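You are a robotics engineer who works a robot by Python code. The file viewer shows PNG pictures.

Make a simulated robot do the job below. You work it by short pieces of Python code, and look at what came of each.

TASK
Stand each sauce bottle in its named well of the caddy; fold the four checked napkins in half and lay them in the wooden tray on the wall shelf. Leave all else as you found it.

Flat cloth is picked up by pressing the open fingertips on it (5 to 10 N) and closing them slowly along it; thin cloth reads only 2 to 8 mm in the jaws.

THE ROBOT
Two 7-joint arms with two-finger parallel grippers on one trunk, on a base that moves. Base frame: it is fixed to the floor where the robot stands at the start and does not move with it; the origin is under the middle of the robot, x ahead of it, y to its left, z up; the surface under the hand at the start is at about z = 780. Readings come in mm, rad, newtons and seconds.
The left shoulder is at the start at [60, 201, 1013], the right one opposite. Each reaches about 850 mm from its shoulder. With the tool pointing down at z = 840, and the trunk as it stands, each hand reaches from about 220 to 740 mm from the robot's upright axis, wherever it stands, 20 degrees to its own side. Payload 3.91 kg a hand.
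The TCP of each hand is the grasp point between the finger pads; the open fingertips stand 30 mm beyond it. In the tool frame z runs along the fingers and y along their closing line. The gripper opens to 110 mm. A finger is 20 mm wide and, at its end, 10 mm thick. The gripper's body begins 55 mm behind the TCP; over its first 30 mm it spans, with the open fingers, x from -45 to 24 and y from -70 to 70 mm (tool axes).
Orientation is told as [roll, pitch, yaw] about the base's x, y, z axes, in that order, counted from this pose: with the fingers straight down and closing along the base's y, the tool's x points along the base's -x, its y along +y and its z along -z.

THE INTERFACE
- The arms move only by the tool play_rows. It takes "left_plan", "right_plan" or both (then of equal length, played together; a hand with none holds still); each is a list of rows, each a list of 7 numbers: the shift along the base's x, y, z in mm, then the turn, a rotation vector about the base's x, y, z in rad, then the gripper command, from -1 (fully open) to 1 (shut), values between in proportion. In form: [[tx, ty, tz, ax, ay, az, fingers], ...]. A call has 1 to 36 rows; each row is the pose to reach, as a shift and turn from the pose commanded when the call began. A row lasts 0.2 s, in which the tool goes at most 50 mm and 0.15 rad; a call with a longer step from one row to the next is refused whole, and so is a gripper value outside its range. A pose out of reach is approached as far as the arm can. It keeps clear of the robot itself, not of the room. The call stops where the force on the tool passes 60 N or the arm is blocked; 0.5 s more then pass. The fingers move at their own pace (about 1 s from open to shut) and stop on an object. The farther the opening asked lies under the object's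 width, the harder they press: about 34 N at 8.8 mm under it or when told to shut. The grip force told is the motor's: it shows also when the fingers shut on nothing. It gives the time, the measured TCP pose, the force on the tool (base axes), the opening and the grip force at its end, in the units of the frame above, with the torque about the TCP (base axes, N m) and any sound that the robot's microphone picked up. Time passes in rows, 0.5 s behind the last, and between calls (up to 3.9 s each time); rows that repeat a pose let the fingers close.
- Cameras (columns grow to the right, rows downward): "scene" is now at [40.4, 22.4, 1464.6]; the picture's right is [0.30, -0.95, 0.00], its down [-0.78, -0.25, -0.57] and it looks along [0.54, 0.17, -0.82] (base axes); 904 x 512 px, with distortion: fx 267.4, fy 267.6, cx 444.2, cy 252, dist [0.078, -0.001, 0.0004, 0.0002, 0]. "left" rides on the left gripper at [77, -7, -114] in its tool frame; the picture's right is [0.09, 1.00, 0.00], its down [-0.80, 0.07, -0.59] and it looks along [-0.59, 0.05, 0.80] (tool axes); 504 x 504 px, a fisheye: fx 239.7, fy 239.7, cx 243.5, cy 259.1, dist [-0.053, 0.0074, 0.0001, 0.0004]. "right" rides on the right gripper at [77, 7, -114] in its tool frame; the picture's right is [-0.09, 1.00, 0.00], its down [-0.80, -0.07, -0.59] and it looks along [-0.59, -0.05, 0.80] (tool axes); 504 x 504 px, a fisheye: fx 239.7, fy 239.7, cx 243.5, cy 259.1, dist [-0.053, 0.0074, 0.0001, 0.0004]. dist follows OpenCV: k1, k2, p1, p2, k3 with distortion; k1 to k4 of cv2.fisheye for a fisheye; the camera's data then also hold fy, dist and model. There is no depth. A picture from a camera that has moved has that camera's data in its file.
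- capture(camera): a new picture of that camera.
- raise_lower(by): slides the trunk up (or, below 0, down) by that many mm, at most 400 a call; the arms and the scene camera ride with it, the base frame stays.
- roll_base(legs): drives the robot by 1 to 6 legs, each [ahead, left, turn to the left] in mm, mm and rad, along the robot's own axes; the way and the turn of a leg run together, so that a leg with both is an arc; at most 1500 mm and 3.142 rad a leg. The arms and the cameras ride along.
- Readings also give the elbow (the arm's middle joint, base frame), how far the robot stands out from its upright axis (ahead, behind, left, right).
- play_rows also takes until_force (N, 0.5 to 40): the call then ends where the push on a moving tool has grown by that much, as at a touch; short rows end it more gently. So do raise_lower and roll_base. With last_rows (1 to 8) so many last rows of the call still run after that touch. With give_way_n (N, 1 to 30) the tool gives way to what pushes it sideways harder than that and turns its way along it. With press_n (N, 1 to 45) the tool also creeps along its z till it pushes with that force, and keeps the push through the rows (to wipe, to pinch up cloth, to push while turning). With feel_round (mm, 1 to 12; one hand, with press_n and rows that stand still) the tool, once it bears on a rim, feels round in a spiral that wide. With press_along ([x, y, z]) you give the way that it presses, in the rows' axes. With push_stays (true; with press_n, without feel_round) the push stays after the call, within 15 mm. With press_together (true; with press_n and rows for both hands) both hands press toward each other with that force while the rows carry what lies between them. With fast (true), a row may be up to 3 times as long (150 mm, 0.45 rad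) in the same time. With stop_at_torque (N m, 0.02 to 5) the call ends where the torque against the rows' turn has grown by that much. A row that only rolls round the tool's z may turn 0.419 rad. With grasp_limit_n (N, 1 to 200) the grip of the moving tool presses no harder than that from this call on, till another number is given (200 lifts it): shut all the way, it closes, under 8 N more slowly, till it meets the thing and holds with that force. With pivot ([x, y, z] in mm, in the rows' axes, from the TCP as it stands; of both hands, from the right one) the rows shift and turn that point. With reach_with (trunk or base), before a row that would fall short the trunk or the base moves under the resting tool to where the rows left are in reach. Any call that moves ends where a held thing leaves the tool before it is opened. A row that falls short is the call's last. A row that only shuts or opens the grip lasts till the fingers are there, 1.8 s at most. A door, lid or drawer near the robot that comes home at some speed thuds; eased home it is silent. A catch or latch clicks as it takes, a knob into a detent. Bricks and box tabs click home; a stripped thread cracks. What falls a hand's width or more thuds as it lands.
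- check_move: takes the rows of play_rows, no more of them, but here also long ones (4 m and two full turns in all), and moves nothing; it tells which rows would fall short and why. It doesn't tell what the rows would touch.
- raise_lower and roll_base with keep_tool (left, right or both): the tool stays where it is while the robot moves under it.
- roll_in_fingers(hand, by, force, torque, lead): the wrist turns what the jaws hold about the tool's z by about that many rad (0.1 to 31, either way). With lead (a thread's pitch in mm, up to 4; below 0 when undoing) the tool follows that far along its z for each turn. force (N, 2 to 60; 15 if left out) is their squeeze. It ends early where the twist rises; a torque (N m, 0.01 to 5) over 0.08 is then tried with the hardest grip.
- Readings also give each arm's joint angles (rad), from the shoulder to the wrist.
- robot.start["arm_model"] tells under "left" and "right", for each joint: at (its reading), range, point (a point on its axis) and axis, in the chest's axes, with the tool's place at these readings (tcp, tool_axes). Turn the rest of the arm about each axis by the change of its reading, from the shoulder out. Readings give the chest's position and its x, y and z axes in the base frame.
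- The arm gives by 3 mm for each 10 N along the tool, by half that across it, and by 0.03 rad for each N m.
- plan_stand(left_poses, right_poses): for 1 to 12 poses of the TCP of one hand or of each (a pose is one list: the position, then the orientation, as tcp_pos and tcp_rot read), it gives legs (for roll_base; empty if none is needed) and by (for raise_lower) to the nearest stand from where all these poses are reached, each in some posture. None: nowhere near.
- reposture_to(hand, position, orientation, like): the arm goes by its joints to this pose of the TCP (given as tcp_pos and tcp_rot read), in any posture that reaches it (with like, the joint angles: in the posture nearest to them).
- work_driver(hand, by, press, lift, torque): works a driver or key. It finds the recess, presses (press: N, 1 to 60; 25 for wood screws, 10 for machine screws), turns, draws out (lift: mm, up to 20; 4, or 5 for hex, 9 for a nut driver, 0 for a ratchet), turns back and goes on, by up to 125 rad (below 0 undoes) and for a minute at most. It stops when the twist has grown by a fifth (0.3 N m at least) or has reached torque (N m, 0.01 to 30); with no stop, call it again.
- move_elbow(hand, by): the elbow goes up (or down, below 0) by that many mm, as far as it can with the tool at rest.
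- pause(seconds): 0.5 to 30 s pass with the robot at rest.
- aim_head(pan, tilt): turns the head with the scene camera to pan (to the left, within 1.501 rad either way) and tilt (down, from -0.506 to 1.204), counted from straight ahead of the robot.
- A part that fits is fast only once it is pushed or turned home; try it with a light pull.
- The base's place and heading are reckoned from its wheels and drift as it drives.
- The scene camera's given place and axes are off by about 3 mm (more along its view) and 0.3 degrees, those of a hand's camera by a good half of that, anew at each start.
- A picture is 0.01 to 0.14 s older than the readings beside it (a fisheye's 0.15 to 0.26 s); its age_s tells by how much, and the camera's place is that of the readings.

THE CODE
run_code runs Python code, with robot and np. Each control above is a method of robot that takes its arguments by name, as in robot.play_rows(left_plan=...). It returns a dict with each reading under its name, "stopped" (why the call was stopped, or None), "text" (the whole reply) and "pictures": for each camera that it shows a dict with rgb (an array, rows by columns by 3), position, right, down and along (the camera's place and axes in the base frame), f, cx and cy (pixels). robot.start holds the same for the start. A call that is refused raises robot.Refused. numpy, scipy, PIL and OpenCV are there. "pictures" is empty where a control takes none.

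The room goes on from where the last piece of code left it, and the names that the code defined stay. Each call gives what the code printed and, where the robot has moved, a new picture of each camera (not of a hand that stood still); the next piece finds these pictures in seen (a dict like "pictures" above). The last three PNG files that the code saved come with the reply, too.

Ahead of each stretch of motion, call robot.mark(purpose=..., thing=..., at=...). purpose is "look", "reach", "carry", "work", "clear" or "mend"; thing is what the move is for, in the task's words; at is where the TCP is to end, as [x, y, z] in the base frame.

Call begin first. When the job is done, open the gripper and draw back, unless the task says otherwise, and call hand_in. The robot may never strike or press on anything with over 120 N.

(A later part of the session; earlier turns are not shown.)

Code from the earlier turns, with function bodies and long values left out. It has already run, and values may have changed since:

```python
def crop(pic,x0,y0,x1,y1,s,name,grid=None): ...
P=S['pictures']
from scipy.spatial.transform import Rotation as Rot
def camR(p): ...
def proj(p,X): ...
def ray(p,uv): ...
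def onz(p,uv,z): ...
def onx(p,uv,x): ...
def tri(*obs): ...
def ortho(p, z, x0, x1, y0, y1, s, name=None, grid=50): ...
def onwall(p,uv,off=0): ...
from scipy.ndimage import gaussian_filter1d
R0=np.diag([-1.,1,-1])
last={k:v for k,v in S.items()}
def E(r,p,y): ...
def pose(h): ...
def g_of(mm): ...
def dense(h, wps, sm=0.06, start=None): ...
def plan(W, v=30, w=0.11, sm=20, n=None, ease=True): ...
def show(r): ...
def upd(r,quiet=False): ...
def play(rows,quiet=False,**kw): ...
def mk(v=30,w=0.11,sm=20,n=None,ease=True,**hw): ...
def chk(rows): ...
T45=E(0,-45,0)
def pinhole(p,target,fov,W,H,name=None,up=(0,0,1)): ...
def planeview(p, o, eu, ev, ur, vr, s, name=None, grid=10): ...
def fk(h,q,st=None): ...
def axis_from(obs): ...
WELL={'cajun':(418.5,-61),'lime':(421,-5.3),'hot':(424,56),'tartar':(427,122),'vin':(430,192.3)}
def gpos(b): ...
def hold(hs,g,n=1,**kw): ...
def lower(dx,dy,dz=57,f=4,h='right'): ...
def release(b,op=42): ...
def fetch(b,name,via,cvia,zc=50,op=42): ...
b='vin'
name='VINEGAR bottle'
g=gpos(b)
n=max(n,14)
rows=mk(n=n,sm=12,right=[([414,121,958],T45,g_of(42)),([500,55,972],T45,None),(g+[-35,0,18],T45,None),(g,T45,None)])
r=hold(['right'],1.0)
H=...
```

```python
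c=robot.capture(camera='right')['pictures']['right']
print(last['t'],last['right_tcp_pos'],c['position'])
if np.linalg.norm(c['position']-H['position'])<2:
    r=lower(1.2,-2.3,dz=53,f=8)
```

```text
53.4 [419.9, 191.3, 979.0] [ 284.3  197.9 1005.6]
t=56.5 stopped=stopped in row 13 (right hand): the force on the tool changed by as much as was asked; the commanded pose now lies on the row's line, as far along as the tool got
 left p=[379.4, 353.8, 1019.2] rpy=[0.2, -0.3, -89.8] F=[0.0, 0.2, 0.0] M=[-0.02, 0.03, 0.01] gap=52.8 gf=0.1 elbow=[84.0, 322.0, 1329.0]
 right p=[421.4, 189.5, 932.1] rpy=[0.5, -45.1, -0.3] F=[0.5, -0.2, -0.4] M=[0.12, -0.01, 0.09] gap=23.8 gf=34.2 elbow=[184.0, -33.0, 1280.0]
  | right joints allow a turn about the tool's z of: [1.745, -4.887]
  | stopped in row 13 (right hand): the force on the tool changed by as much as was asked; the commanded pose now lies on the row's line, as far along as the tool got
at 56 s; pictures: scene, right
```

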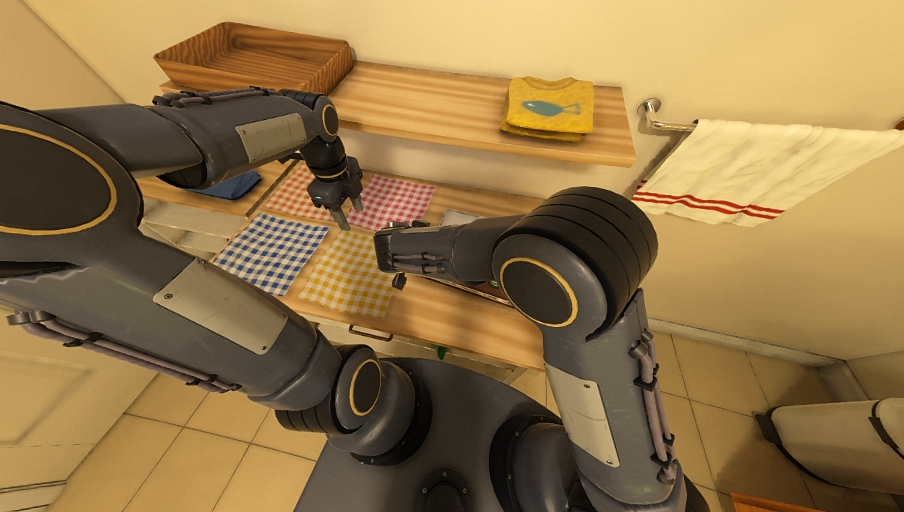

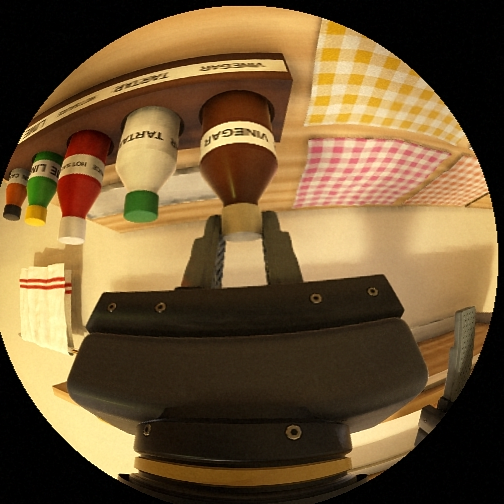

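```python
S3=robot.capture(camera='scene')['pictures']['scene'];L3=robot.capture(camera='left')['pictures']['left']
ortho(S3,0,-500,900,-700,1700,0.55,'a.png',grid=100)
ortho(L3,781,180,820,220,860,2,'b.png',grid=20)
crop(S3,0,180,460,512,3,'c.png',20)
print(onz(S3,[[430,362],[400,358],[520,392]],900))
```

```text
[[152.4  88.6 900. ]
 [141.5 148.2 900. ]
 [155.7 -87.3 900. ]]
at 56 s; pictures: a.png, b.png, c.png
```

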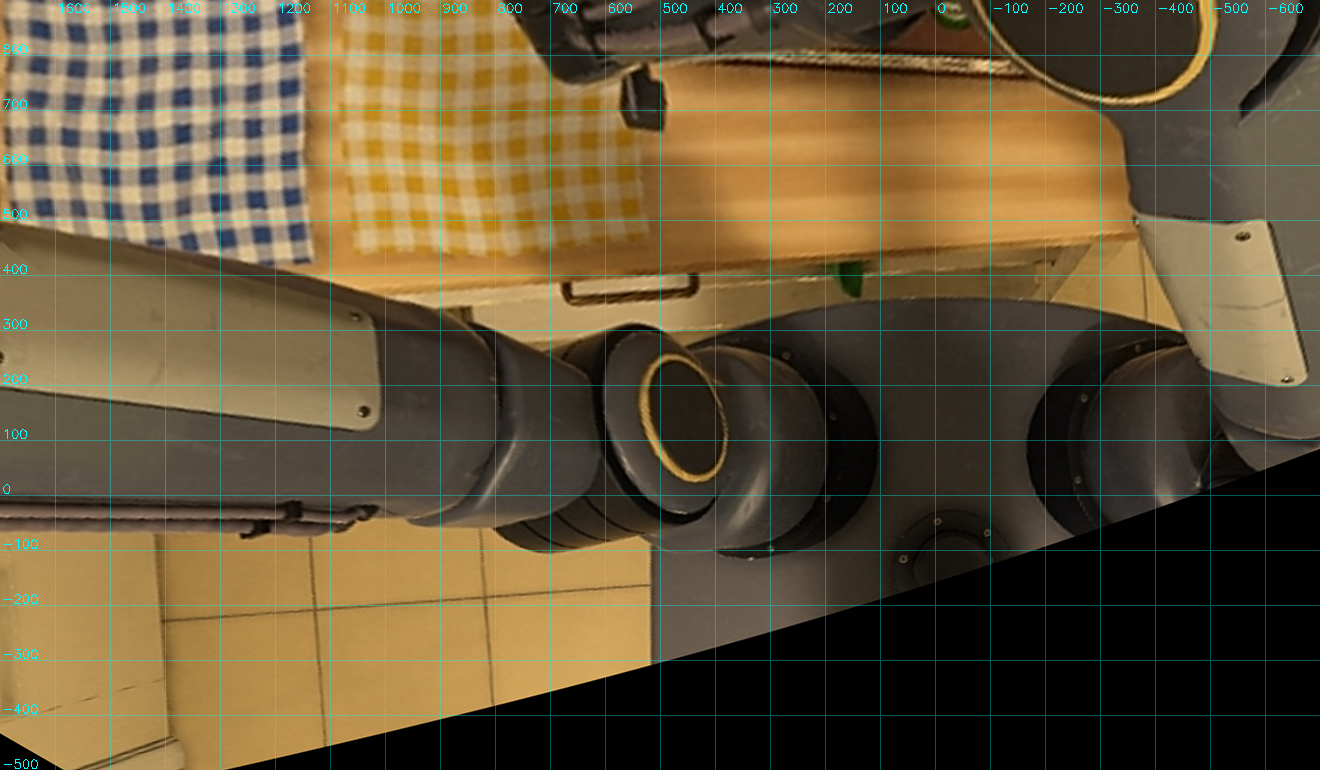

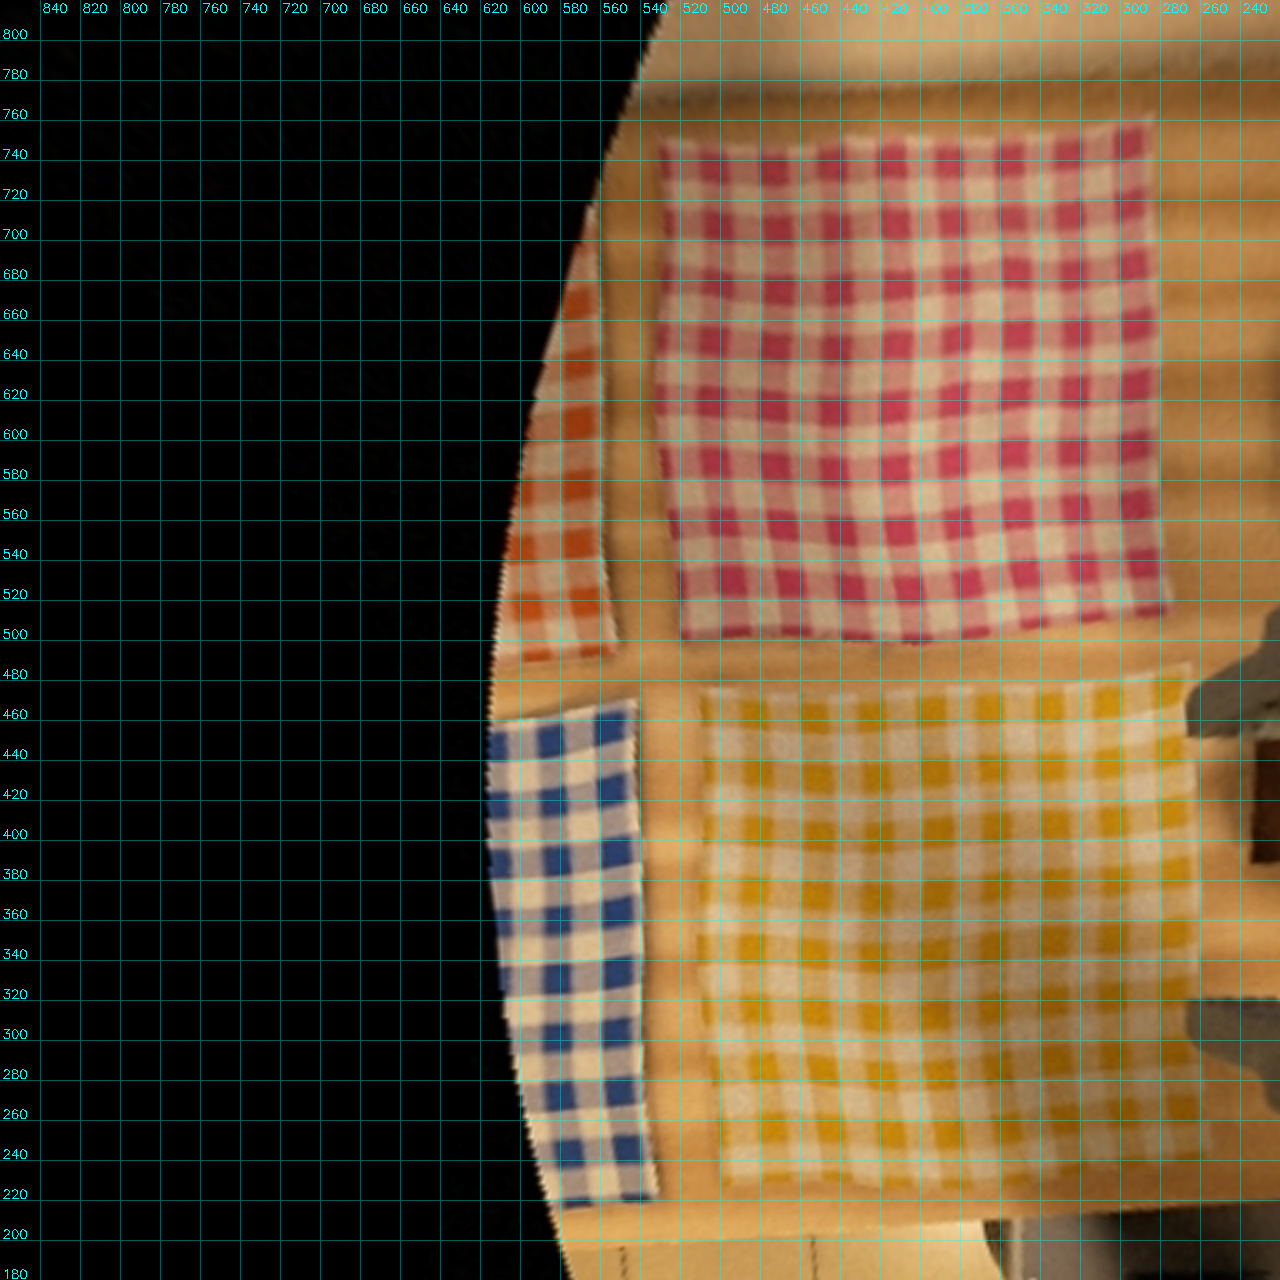

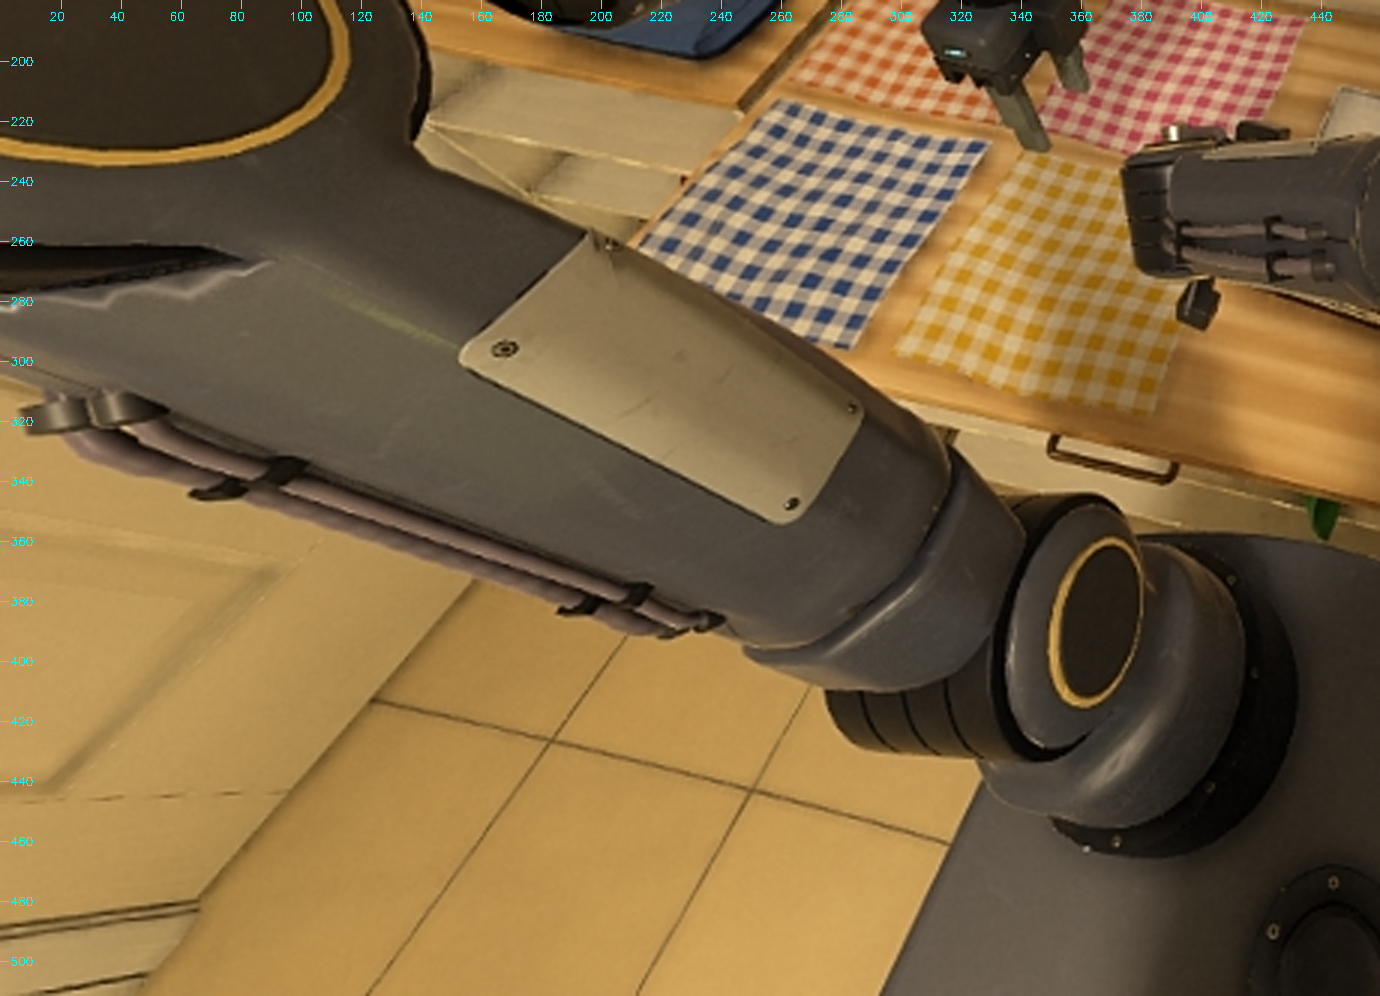

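```python
release('VINEGAR')
YL=E(0,0,-90);YR=E(0,0,90)
rows=mk(v=30,sm=15,right=[([408,186,975],T45,g_of(52)),([392,90,1000],E(0,-25,35),None),([382,-62,1000],YR,None)])
n=len(rows['right']);print(n)
rows.update(mk(n=n,sm=15,left=[([380,345,1018],YL,None),([382,138,1000],YL,None)]))
# let the left hand lag a little behind the right
Lr=rows['left'];k=3
t=np.linspace(0,1,n-k+1)[1:];t=t*t*(3-2*t)
rows['left']=np.r_[np.tile(np.r_[np.zeros(6),Lr[-1,6]],(k,1)),np.c_[t[:,None]*Lr[-1,:6],np.full(n-k,Lr[-1,6])]]
pl,_=pose('left');pr,_=pose('right')
print('min y gap',((pl[1]+rows['left'][:,1])-(pr[1]+rows['right'][:,1])).min())
c=chk(rows)
if 'every row is in reach' in c['text']:
    robot.mark(purpose='reach',thing='blue checked napkin',at=[338,668,812])
    play(rows)
    S4=robot.capture(camera='scene')['pictures']['scene']
    crop(S4,400,200,570,330,6,'a.png')
```

```text
20
min y gap 165.37813991820755
every row is in reach
t=62.1 stopped=None
 left p=[381.4, 138.1, 999.8] rpy=[0.0, 0.2, -89.8] F=[-0.2, -0.2, 0.0] M=[0.03, -0.01, 0.01] gap=52.8 gf=0.1 elbow=[143.0, 300.0, 1327.0]
 right p=[382.4, -61.1, 999.6] rpy=[0.0, 0.2, 89.7] F=[0.2, 0.1, -0.3] M=[-0.01, 0.02, 0.01] gap=51.8 gf=0.1 elbow=[199.0, -292.0, 1309.0]
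  | left joints allow a turn about the tool's z of: [2.094, -4.189]
  | right joints allow a turn about the tool's z of: [5.236, -2.793]
at 62 s; pictures: scene, right, left, a.png
```

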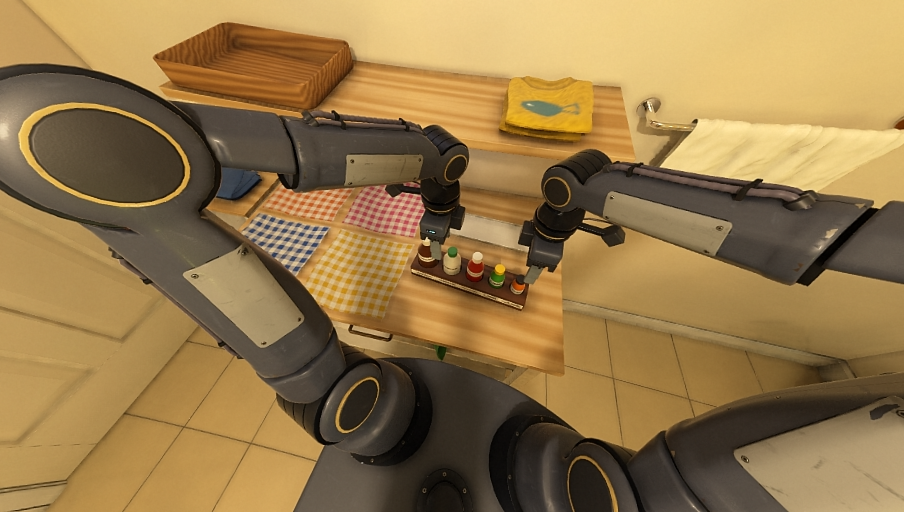

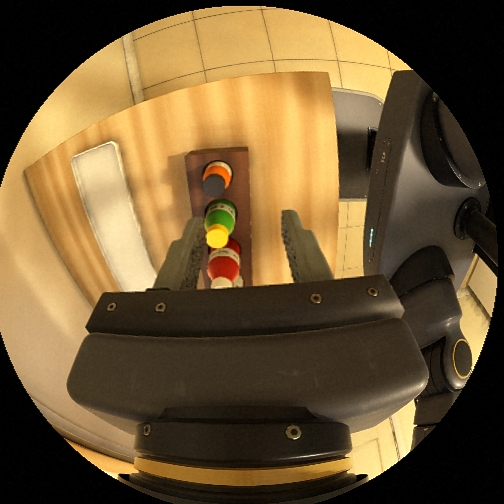

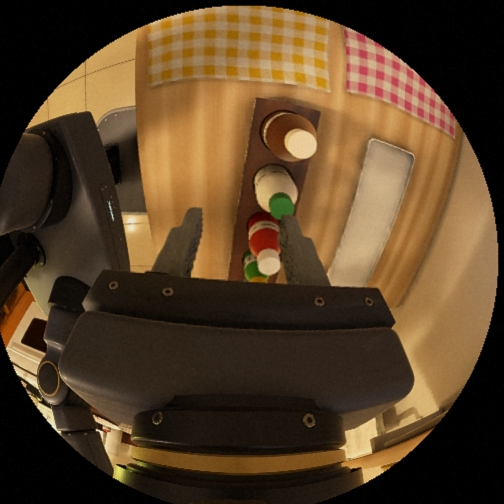

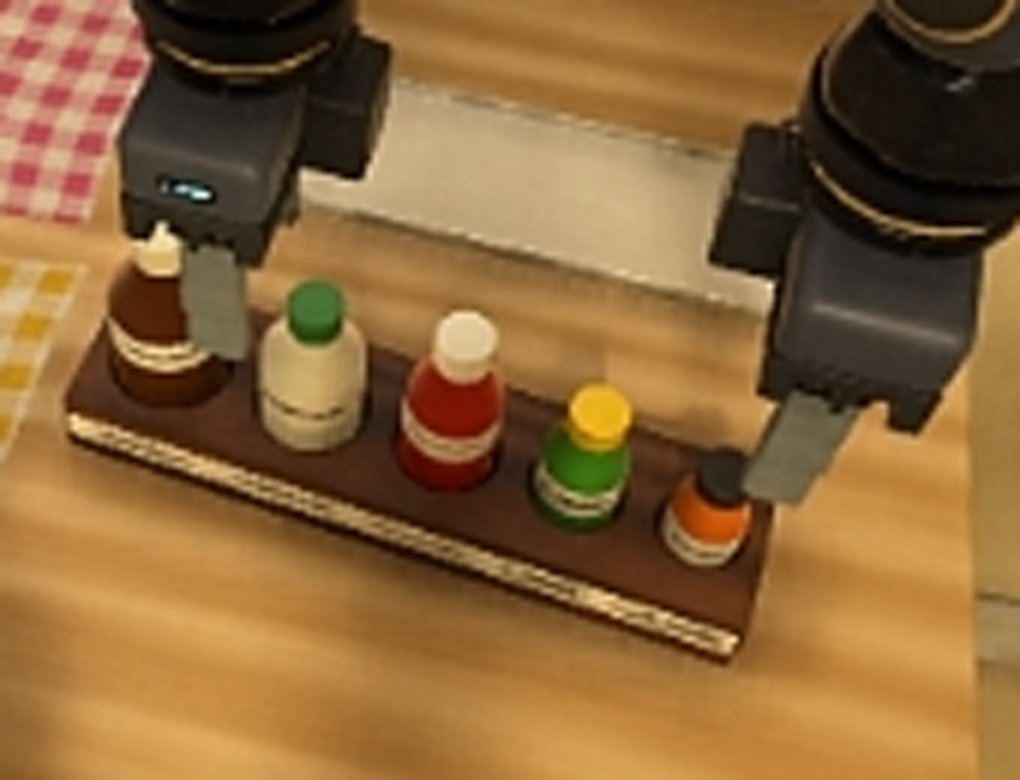

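```python
robot.mark(purpose='reach',thing='blue checked napkin',at=[338,668,812])
r=upd(robot.roll_base(legs=[[-22,605,0.069]]))
print(r['robot x, y, heading'],r['chest position'],r['stands out'])
S5=robot.capture(camera='scene')['pictures']['scene'];L5=robot.capture(camera='left')['pictures']['left'];R5=robot.capture(camera='right')['pictures']['right']
ortho(L5,781,180,800,480,880,2.2,'a.png',grid=20)
ortho(R5,781,180,800,420,880,2.2,'b.png',grid=20)
ortho(S5,781,180,800,220,880,2,'c.png',grid=20);
```

```text
t=69.8 stopped=stopped in leg 1: the robot was blocked (the scanner: something stands in the base's way); the commanded pose is now the measured one
 left p=[333.3, 755.2, 1000.0] rpy=[0.0, 0.2, -86.3] F=[-0.1, 0.2, -0.1] M=[-0.02, 0.0, 0.01] gap=52.8 gf=0.0 elbow=[85.0, 902.0, 1327.0]
 right p=[345.6, 556.1, 999.9] rpy=[0.0, 0.2, 93.1] F=[0.4, 0.0, -0.1] M=[-0.01, 0.05, 0.0] gap=51.8 gf=0.1 elbow=[176.0, 315.0, 1309.0]
  | stops so far: 1
  | stopped in leg 1: the robot was blocked (the scanner: something stands in the base's way); the commanded pose is now the measured one
[-38.8, 598.9, 0.064] [-38.3, 594.8, 1013.8] [440.0, 290.0, 370.0, 370.0]
at 70 s; pictures: scene, right, left, a.png, b.png, c.png
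```

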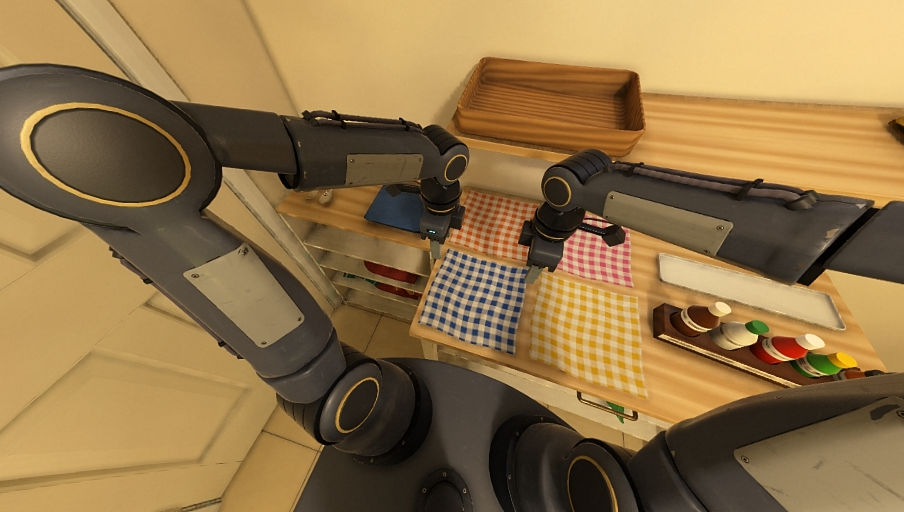

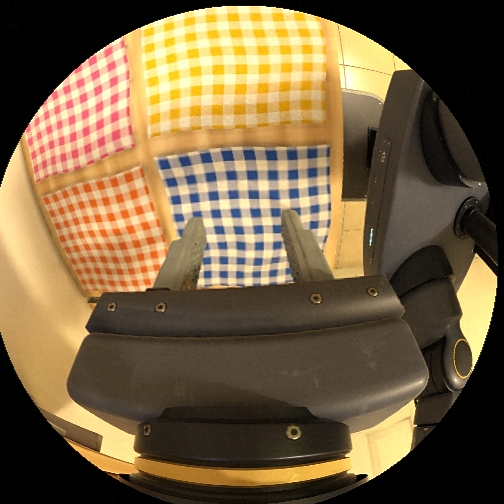

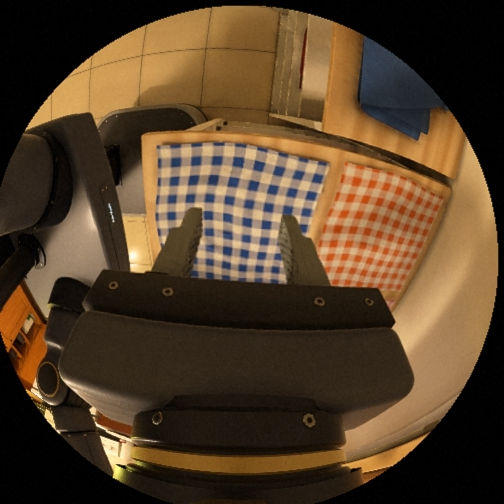

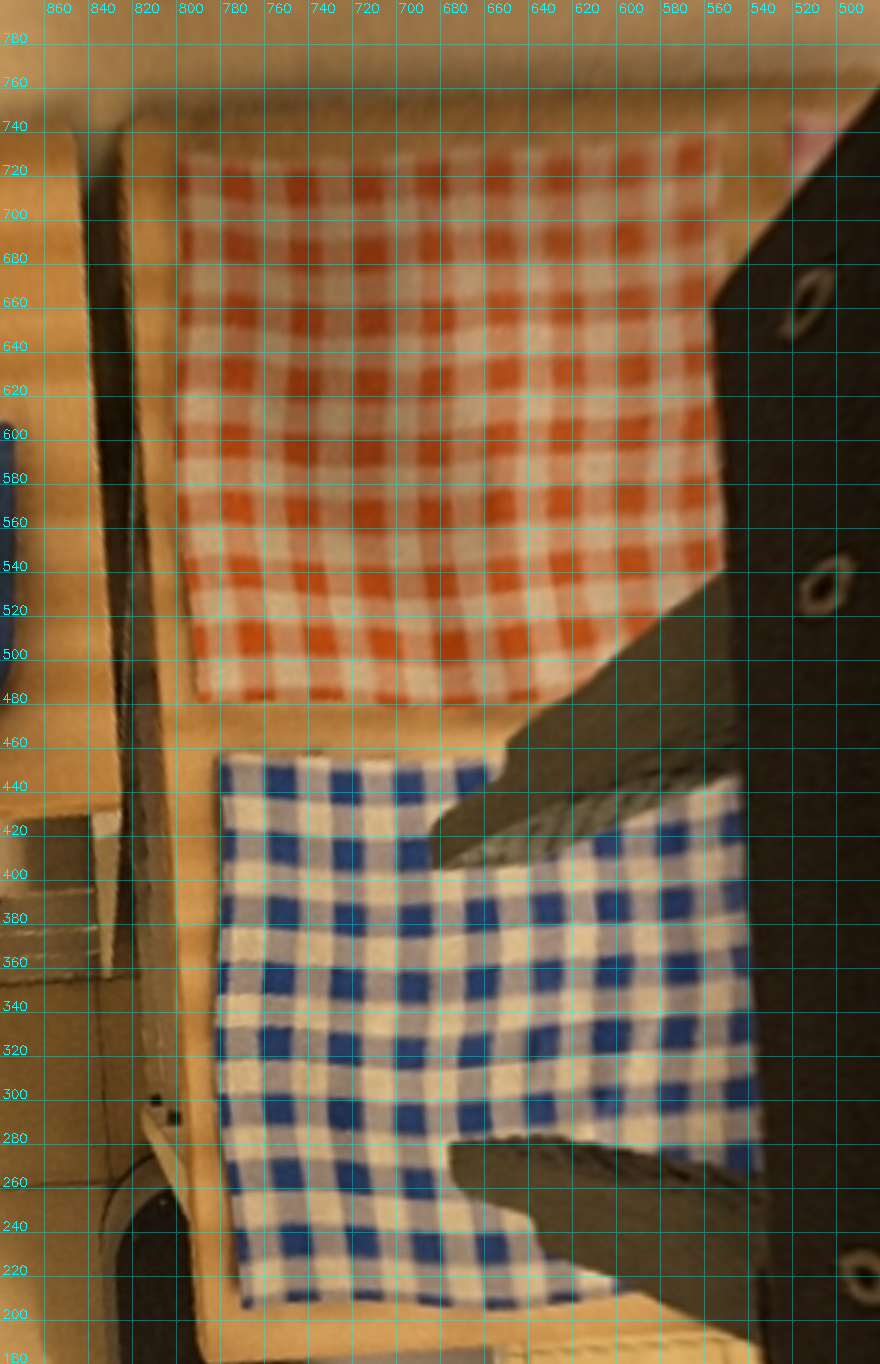

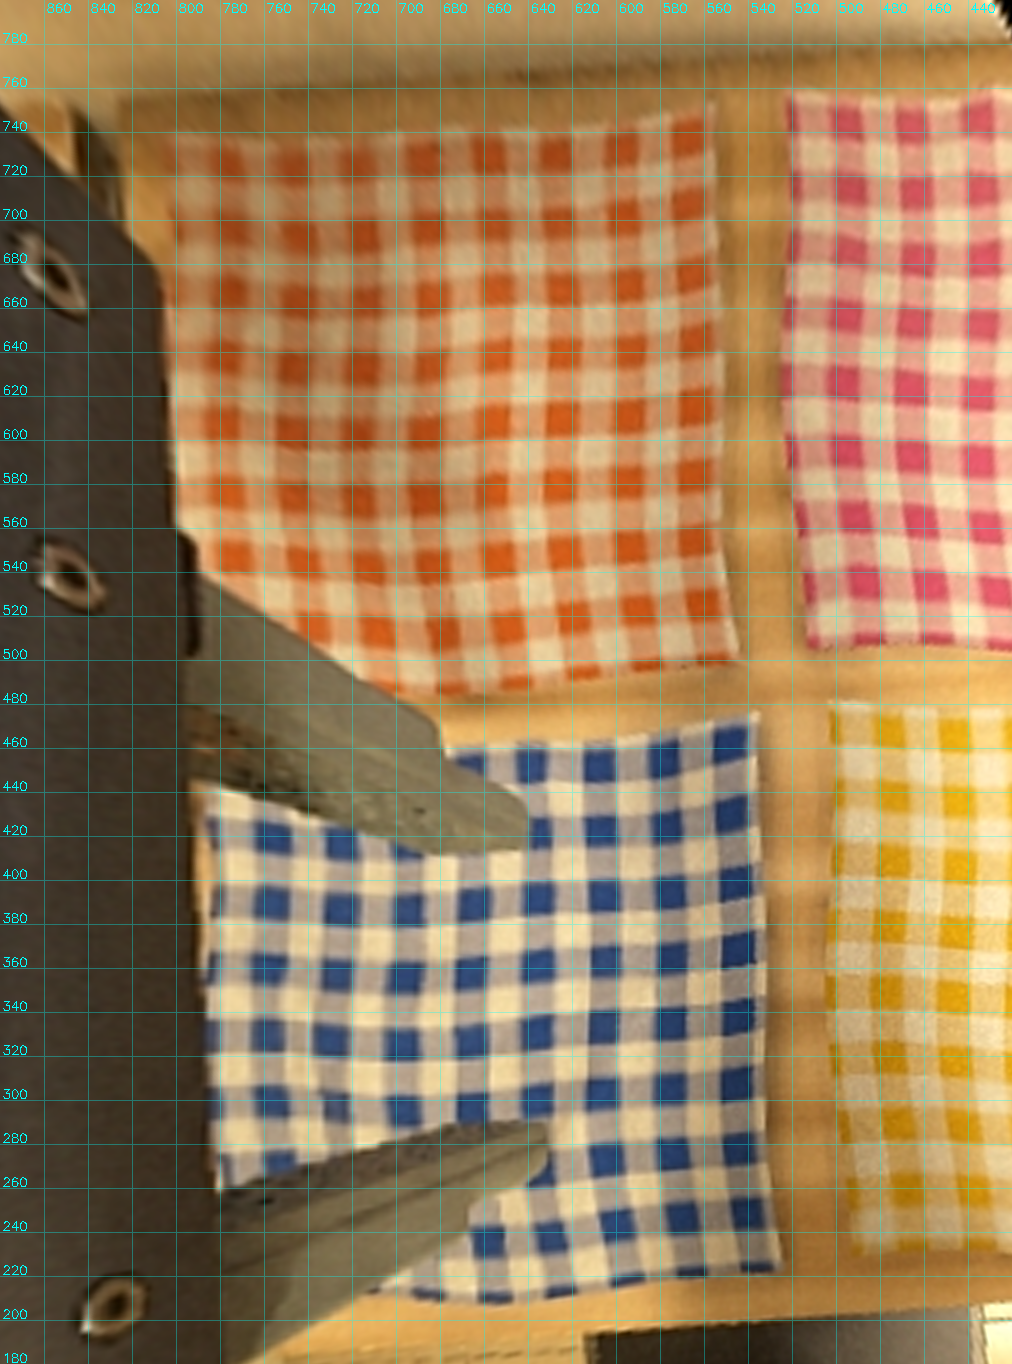

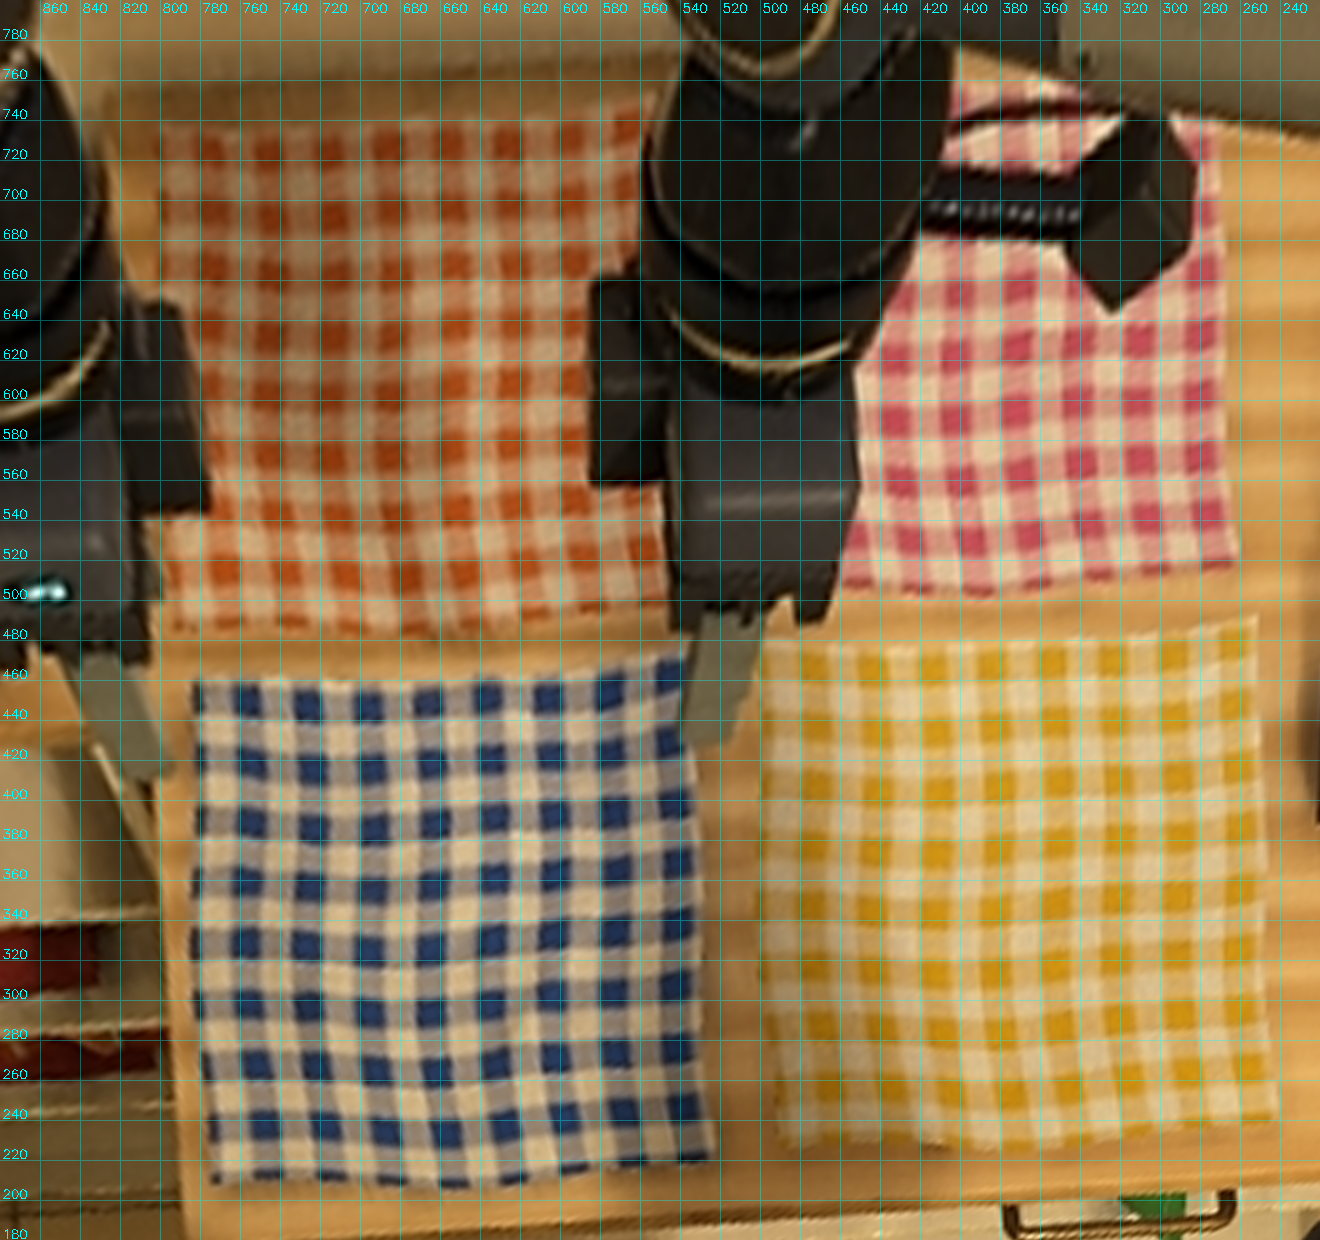

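```python
crop(S5,440,45,660,165,6.5,'a.png',10)
crop(S4,140,10,370,120,6,'b.png',10)
ortho(S5,1193,460,800,440,860,2.6,'c.png',grid=20);
```

```text
at 70 s; pictures: a.png, b.png, c.png
```

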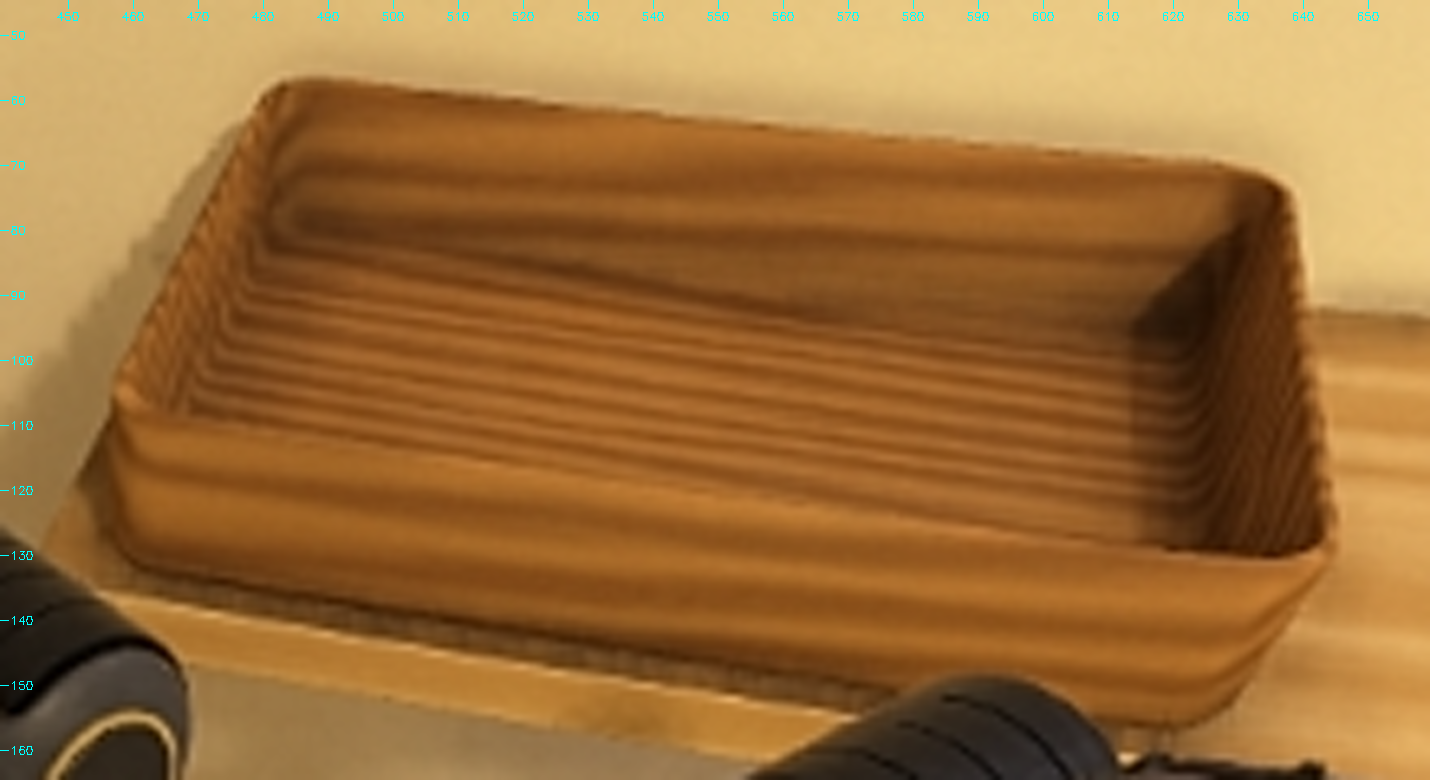

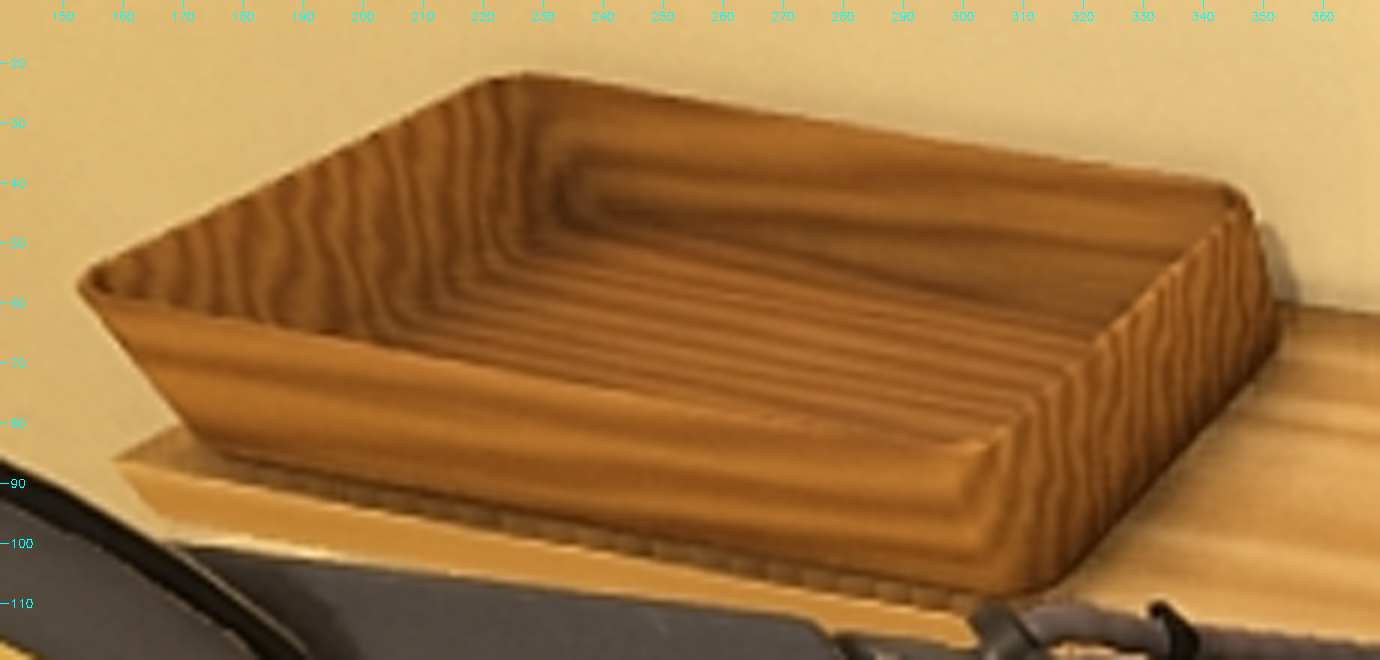

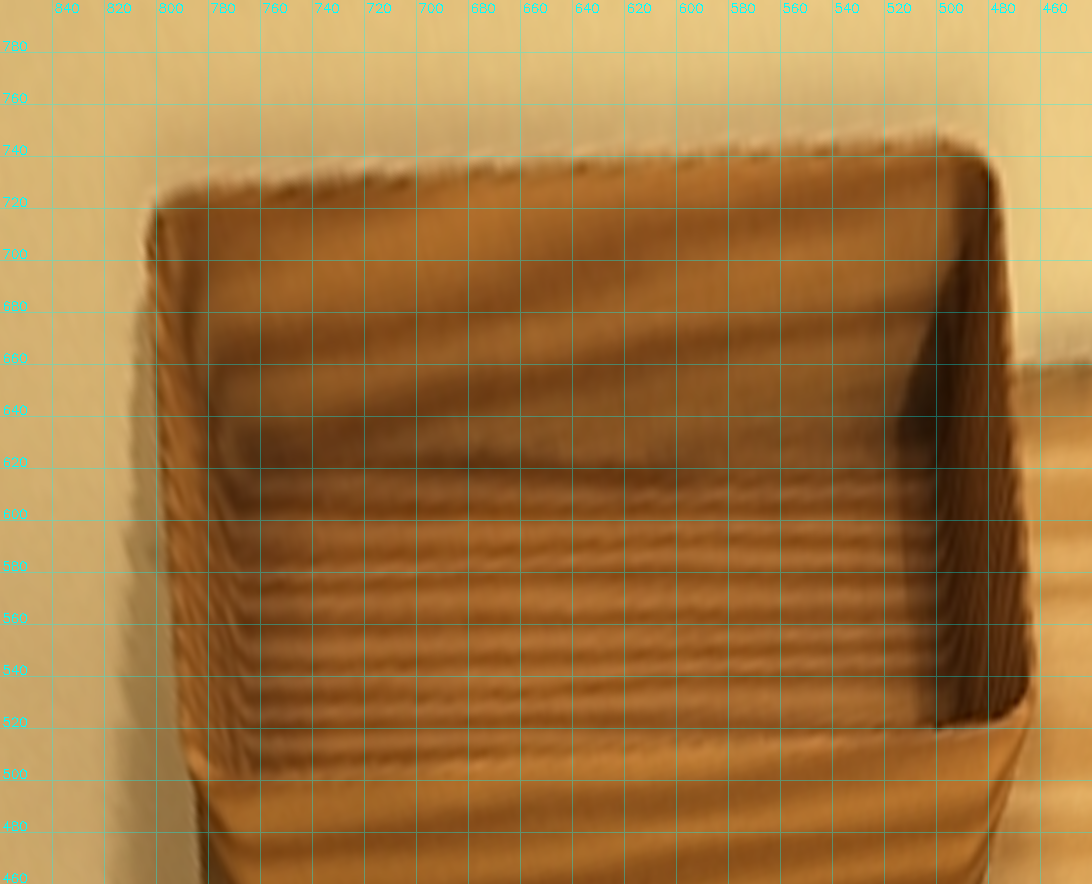

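```python
print('rim FR',tri((S4,[302,84.5]),(S5,[641.5,131])))
print('rim FL',tri((S4,[153.5,57]),(S5,[458,107.5])))
print('rim BL',tri((S4,[224,22]),(S5,[484,57])))
print('rim BR',tri((S4,[346.5,42]),(S5,[636,72.5])))
print('foot front',onz(S5,[[470,133.5],[580,150]],1143),'shelf front',onz(S5,[[460,136.5],[560,154]],1143))
# grain of the floor: find the height at which the two views agree
for z in (1140,1145,1150,1155):
    a_=ortho(S4,z,620,700,600,760,2,grid=0).astype(float).mean((1,2));b_=ortho(S5,z,620,700,600,760,2,grid=0).astype(float).mean((1,2))
    a_-=gaussian_filter1d(a_,12);b_-=gaussian_filter1d(b_,12)
    print(z,np.corrcoef(a_,b_)[0,1].round(2))
ortho(S5,1149,460,800,440,860,2.6,'c.png',grid=20);
print(S5['position'],last['trunk travel left (down, up)'])
TH=0.066
nX=np.array([np.cos(TH),np.sin(TH),0]);uY=np.array([-np.sin(TH),np.cos(TH),0]);Z=np.array([0,0,1.])
def W(X,Y,z): return X*nX+Y*uY+z*Z
def XY(p): p=np.asarray(p,float); return np.array([p[0]*nX[0]+p[1]*nX[1],p[0]*uY[0]+p[1]*uY[1]])
print('robot',XY([-38.8,598.9]),'tray corners',XY([519,465]),XY([499,790]),XY([748,478]),XY([726,804]))
def O(h,tilt=0,th=None):
    th=TH if th is None else th
    return Rot.from_rotvec([0,0,th])*Rot.from_rotvec([0,-np.radians(tilt),0])*E(0,0,-90 if h=='left' else 90)
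def tip2tcp(tip,R): return np.array(tip,float)-30*(R.as_matrix()@R0)[:,2]
def poseof(p,R): return list(map(float,p))+R.as_euler('xyz').tolist()
for X,z,tl in [(740,1275,45),(740,1275,35),(700,1230,30),(640,1170,15),(610,1165,10),(610,1165,0)]:
    kw={h+'_poses':[poseof(tip2tcp(W(X,600+s*100,z),O(h,tl)),O(h,tl))] for h,s in(('left',1),('right',-1))}
    print(X,z,tl,robot.plan_stand(**kw)['text'].replace('\n',' | '))
```

```text
rim FR (array([ 515.8,  469.3, 1197.9]), [0.4, 0.4])
rim FL (array([ 492.9,  780.8, 1197.8]), [1.7, 1.7])
rim BL (array([ 699.3,  792.7, 1201.2]), [0.2, 0.2])
rim BR (array([ 721.9,  482.5, 1199.6]), [0.9, 0.9])
foot front [[ 504.9  756.6 1143. ]
 [ 522.7  541.9 1143. ]] shelf front [[ 487.9  772.5 1143. ]
 [ 498.5  575.1 1143. ]]
1140 0.97
1145 0.96
1150 0.95
1155 0.88
[  -0.5  618.9 1465.6] [-458.0, 132.0]
robot [  0.8 600.2] tray corners [548.5 429.8] [550.  755.4] [777.9 427.6] [777.4 754.4]
740 1275 45 legs: None | by: None
740 1275 35 legs: None | by: None
700 1230 30 legs: None | by: None
640 1170 15 legs: [] | by: 100.0
610 1165 10 legs: [] | by: 100.0
610 1165 0 legs: None | by: None
at 70 s; pictures: scene, c.png
```

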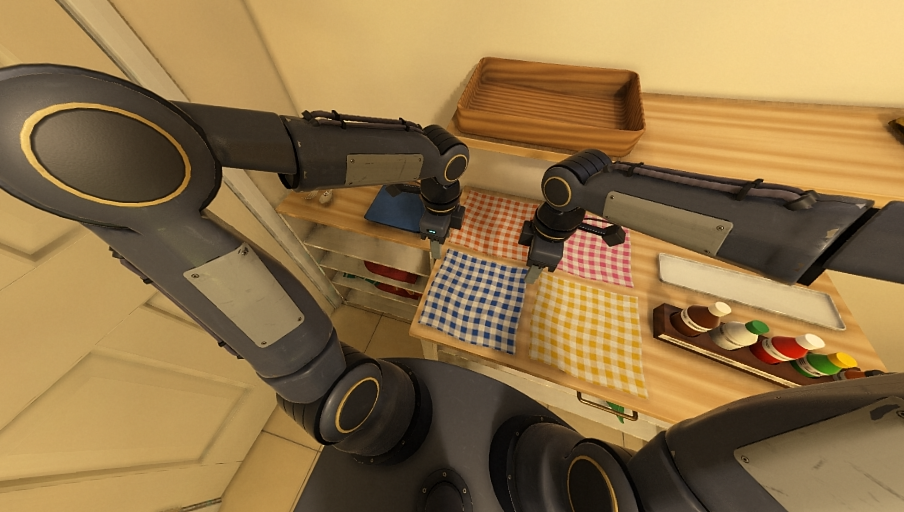

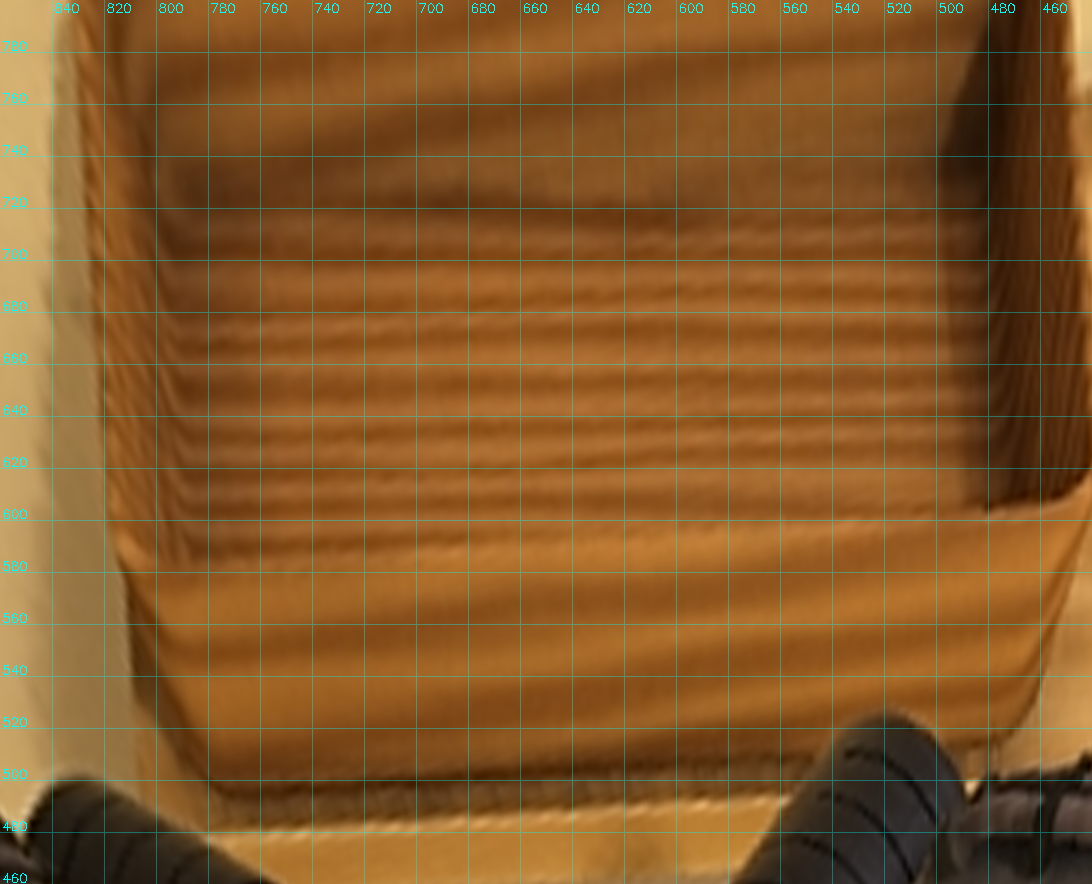

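```python
def rowto(h,p,R,g=1.0):
    p0,r0=pose(h);return np.r_[np.array(p)-p0,(R*r0.inv()).as_rotvec(),g]
def both(X,Yc,z,tl,half=100,g=1.0,dz=0):
    return {h:[rowto(h,tip2tcp(W(X,Yc+s*half,z+dz),O(h,tl)),O(h,tl),g)] for h,s in(('left',1),('right',-1))}
# pretend the trunk is up by 130: test poses 130 lower
for X,z,tl in [(740,1275,45),(740,1275,55),(720,1265,40),(700,1230,30),(700,1230,40),(640,1170,15),(610,1165,10),(610,1165,0)]:
    a_=both(450,592,1330,30,dz=-130);b_=both(X,592,z,tl,dz=-130)
    c=robot.check_move(**{h+'_plan':np.array(a_[h]+b_[h]).tolist() for h in a_})
    print(X,z,tl,c['text'].replace('\n',' | '))
```

```text
740 1275 45 every row is in reach
740 1275 55 every row is in reach
720 1265 40 every row is in reach
700 1230 30 every row is in reach
700 1230 40 every row is in reach
640 1170 15 every row is in reach
610 1165 10 every row is in reach
610 1165 0 every row is in reach
at 70 s; pictures: scene
```

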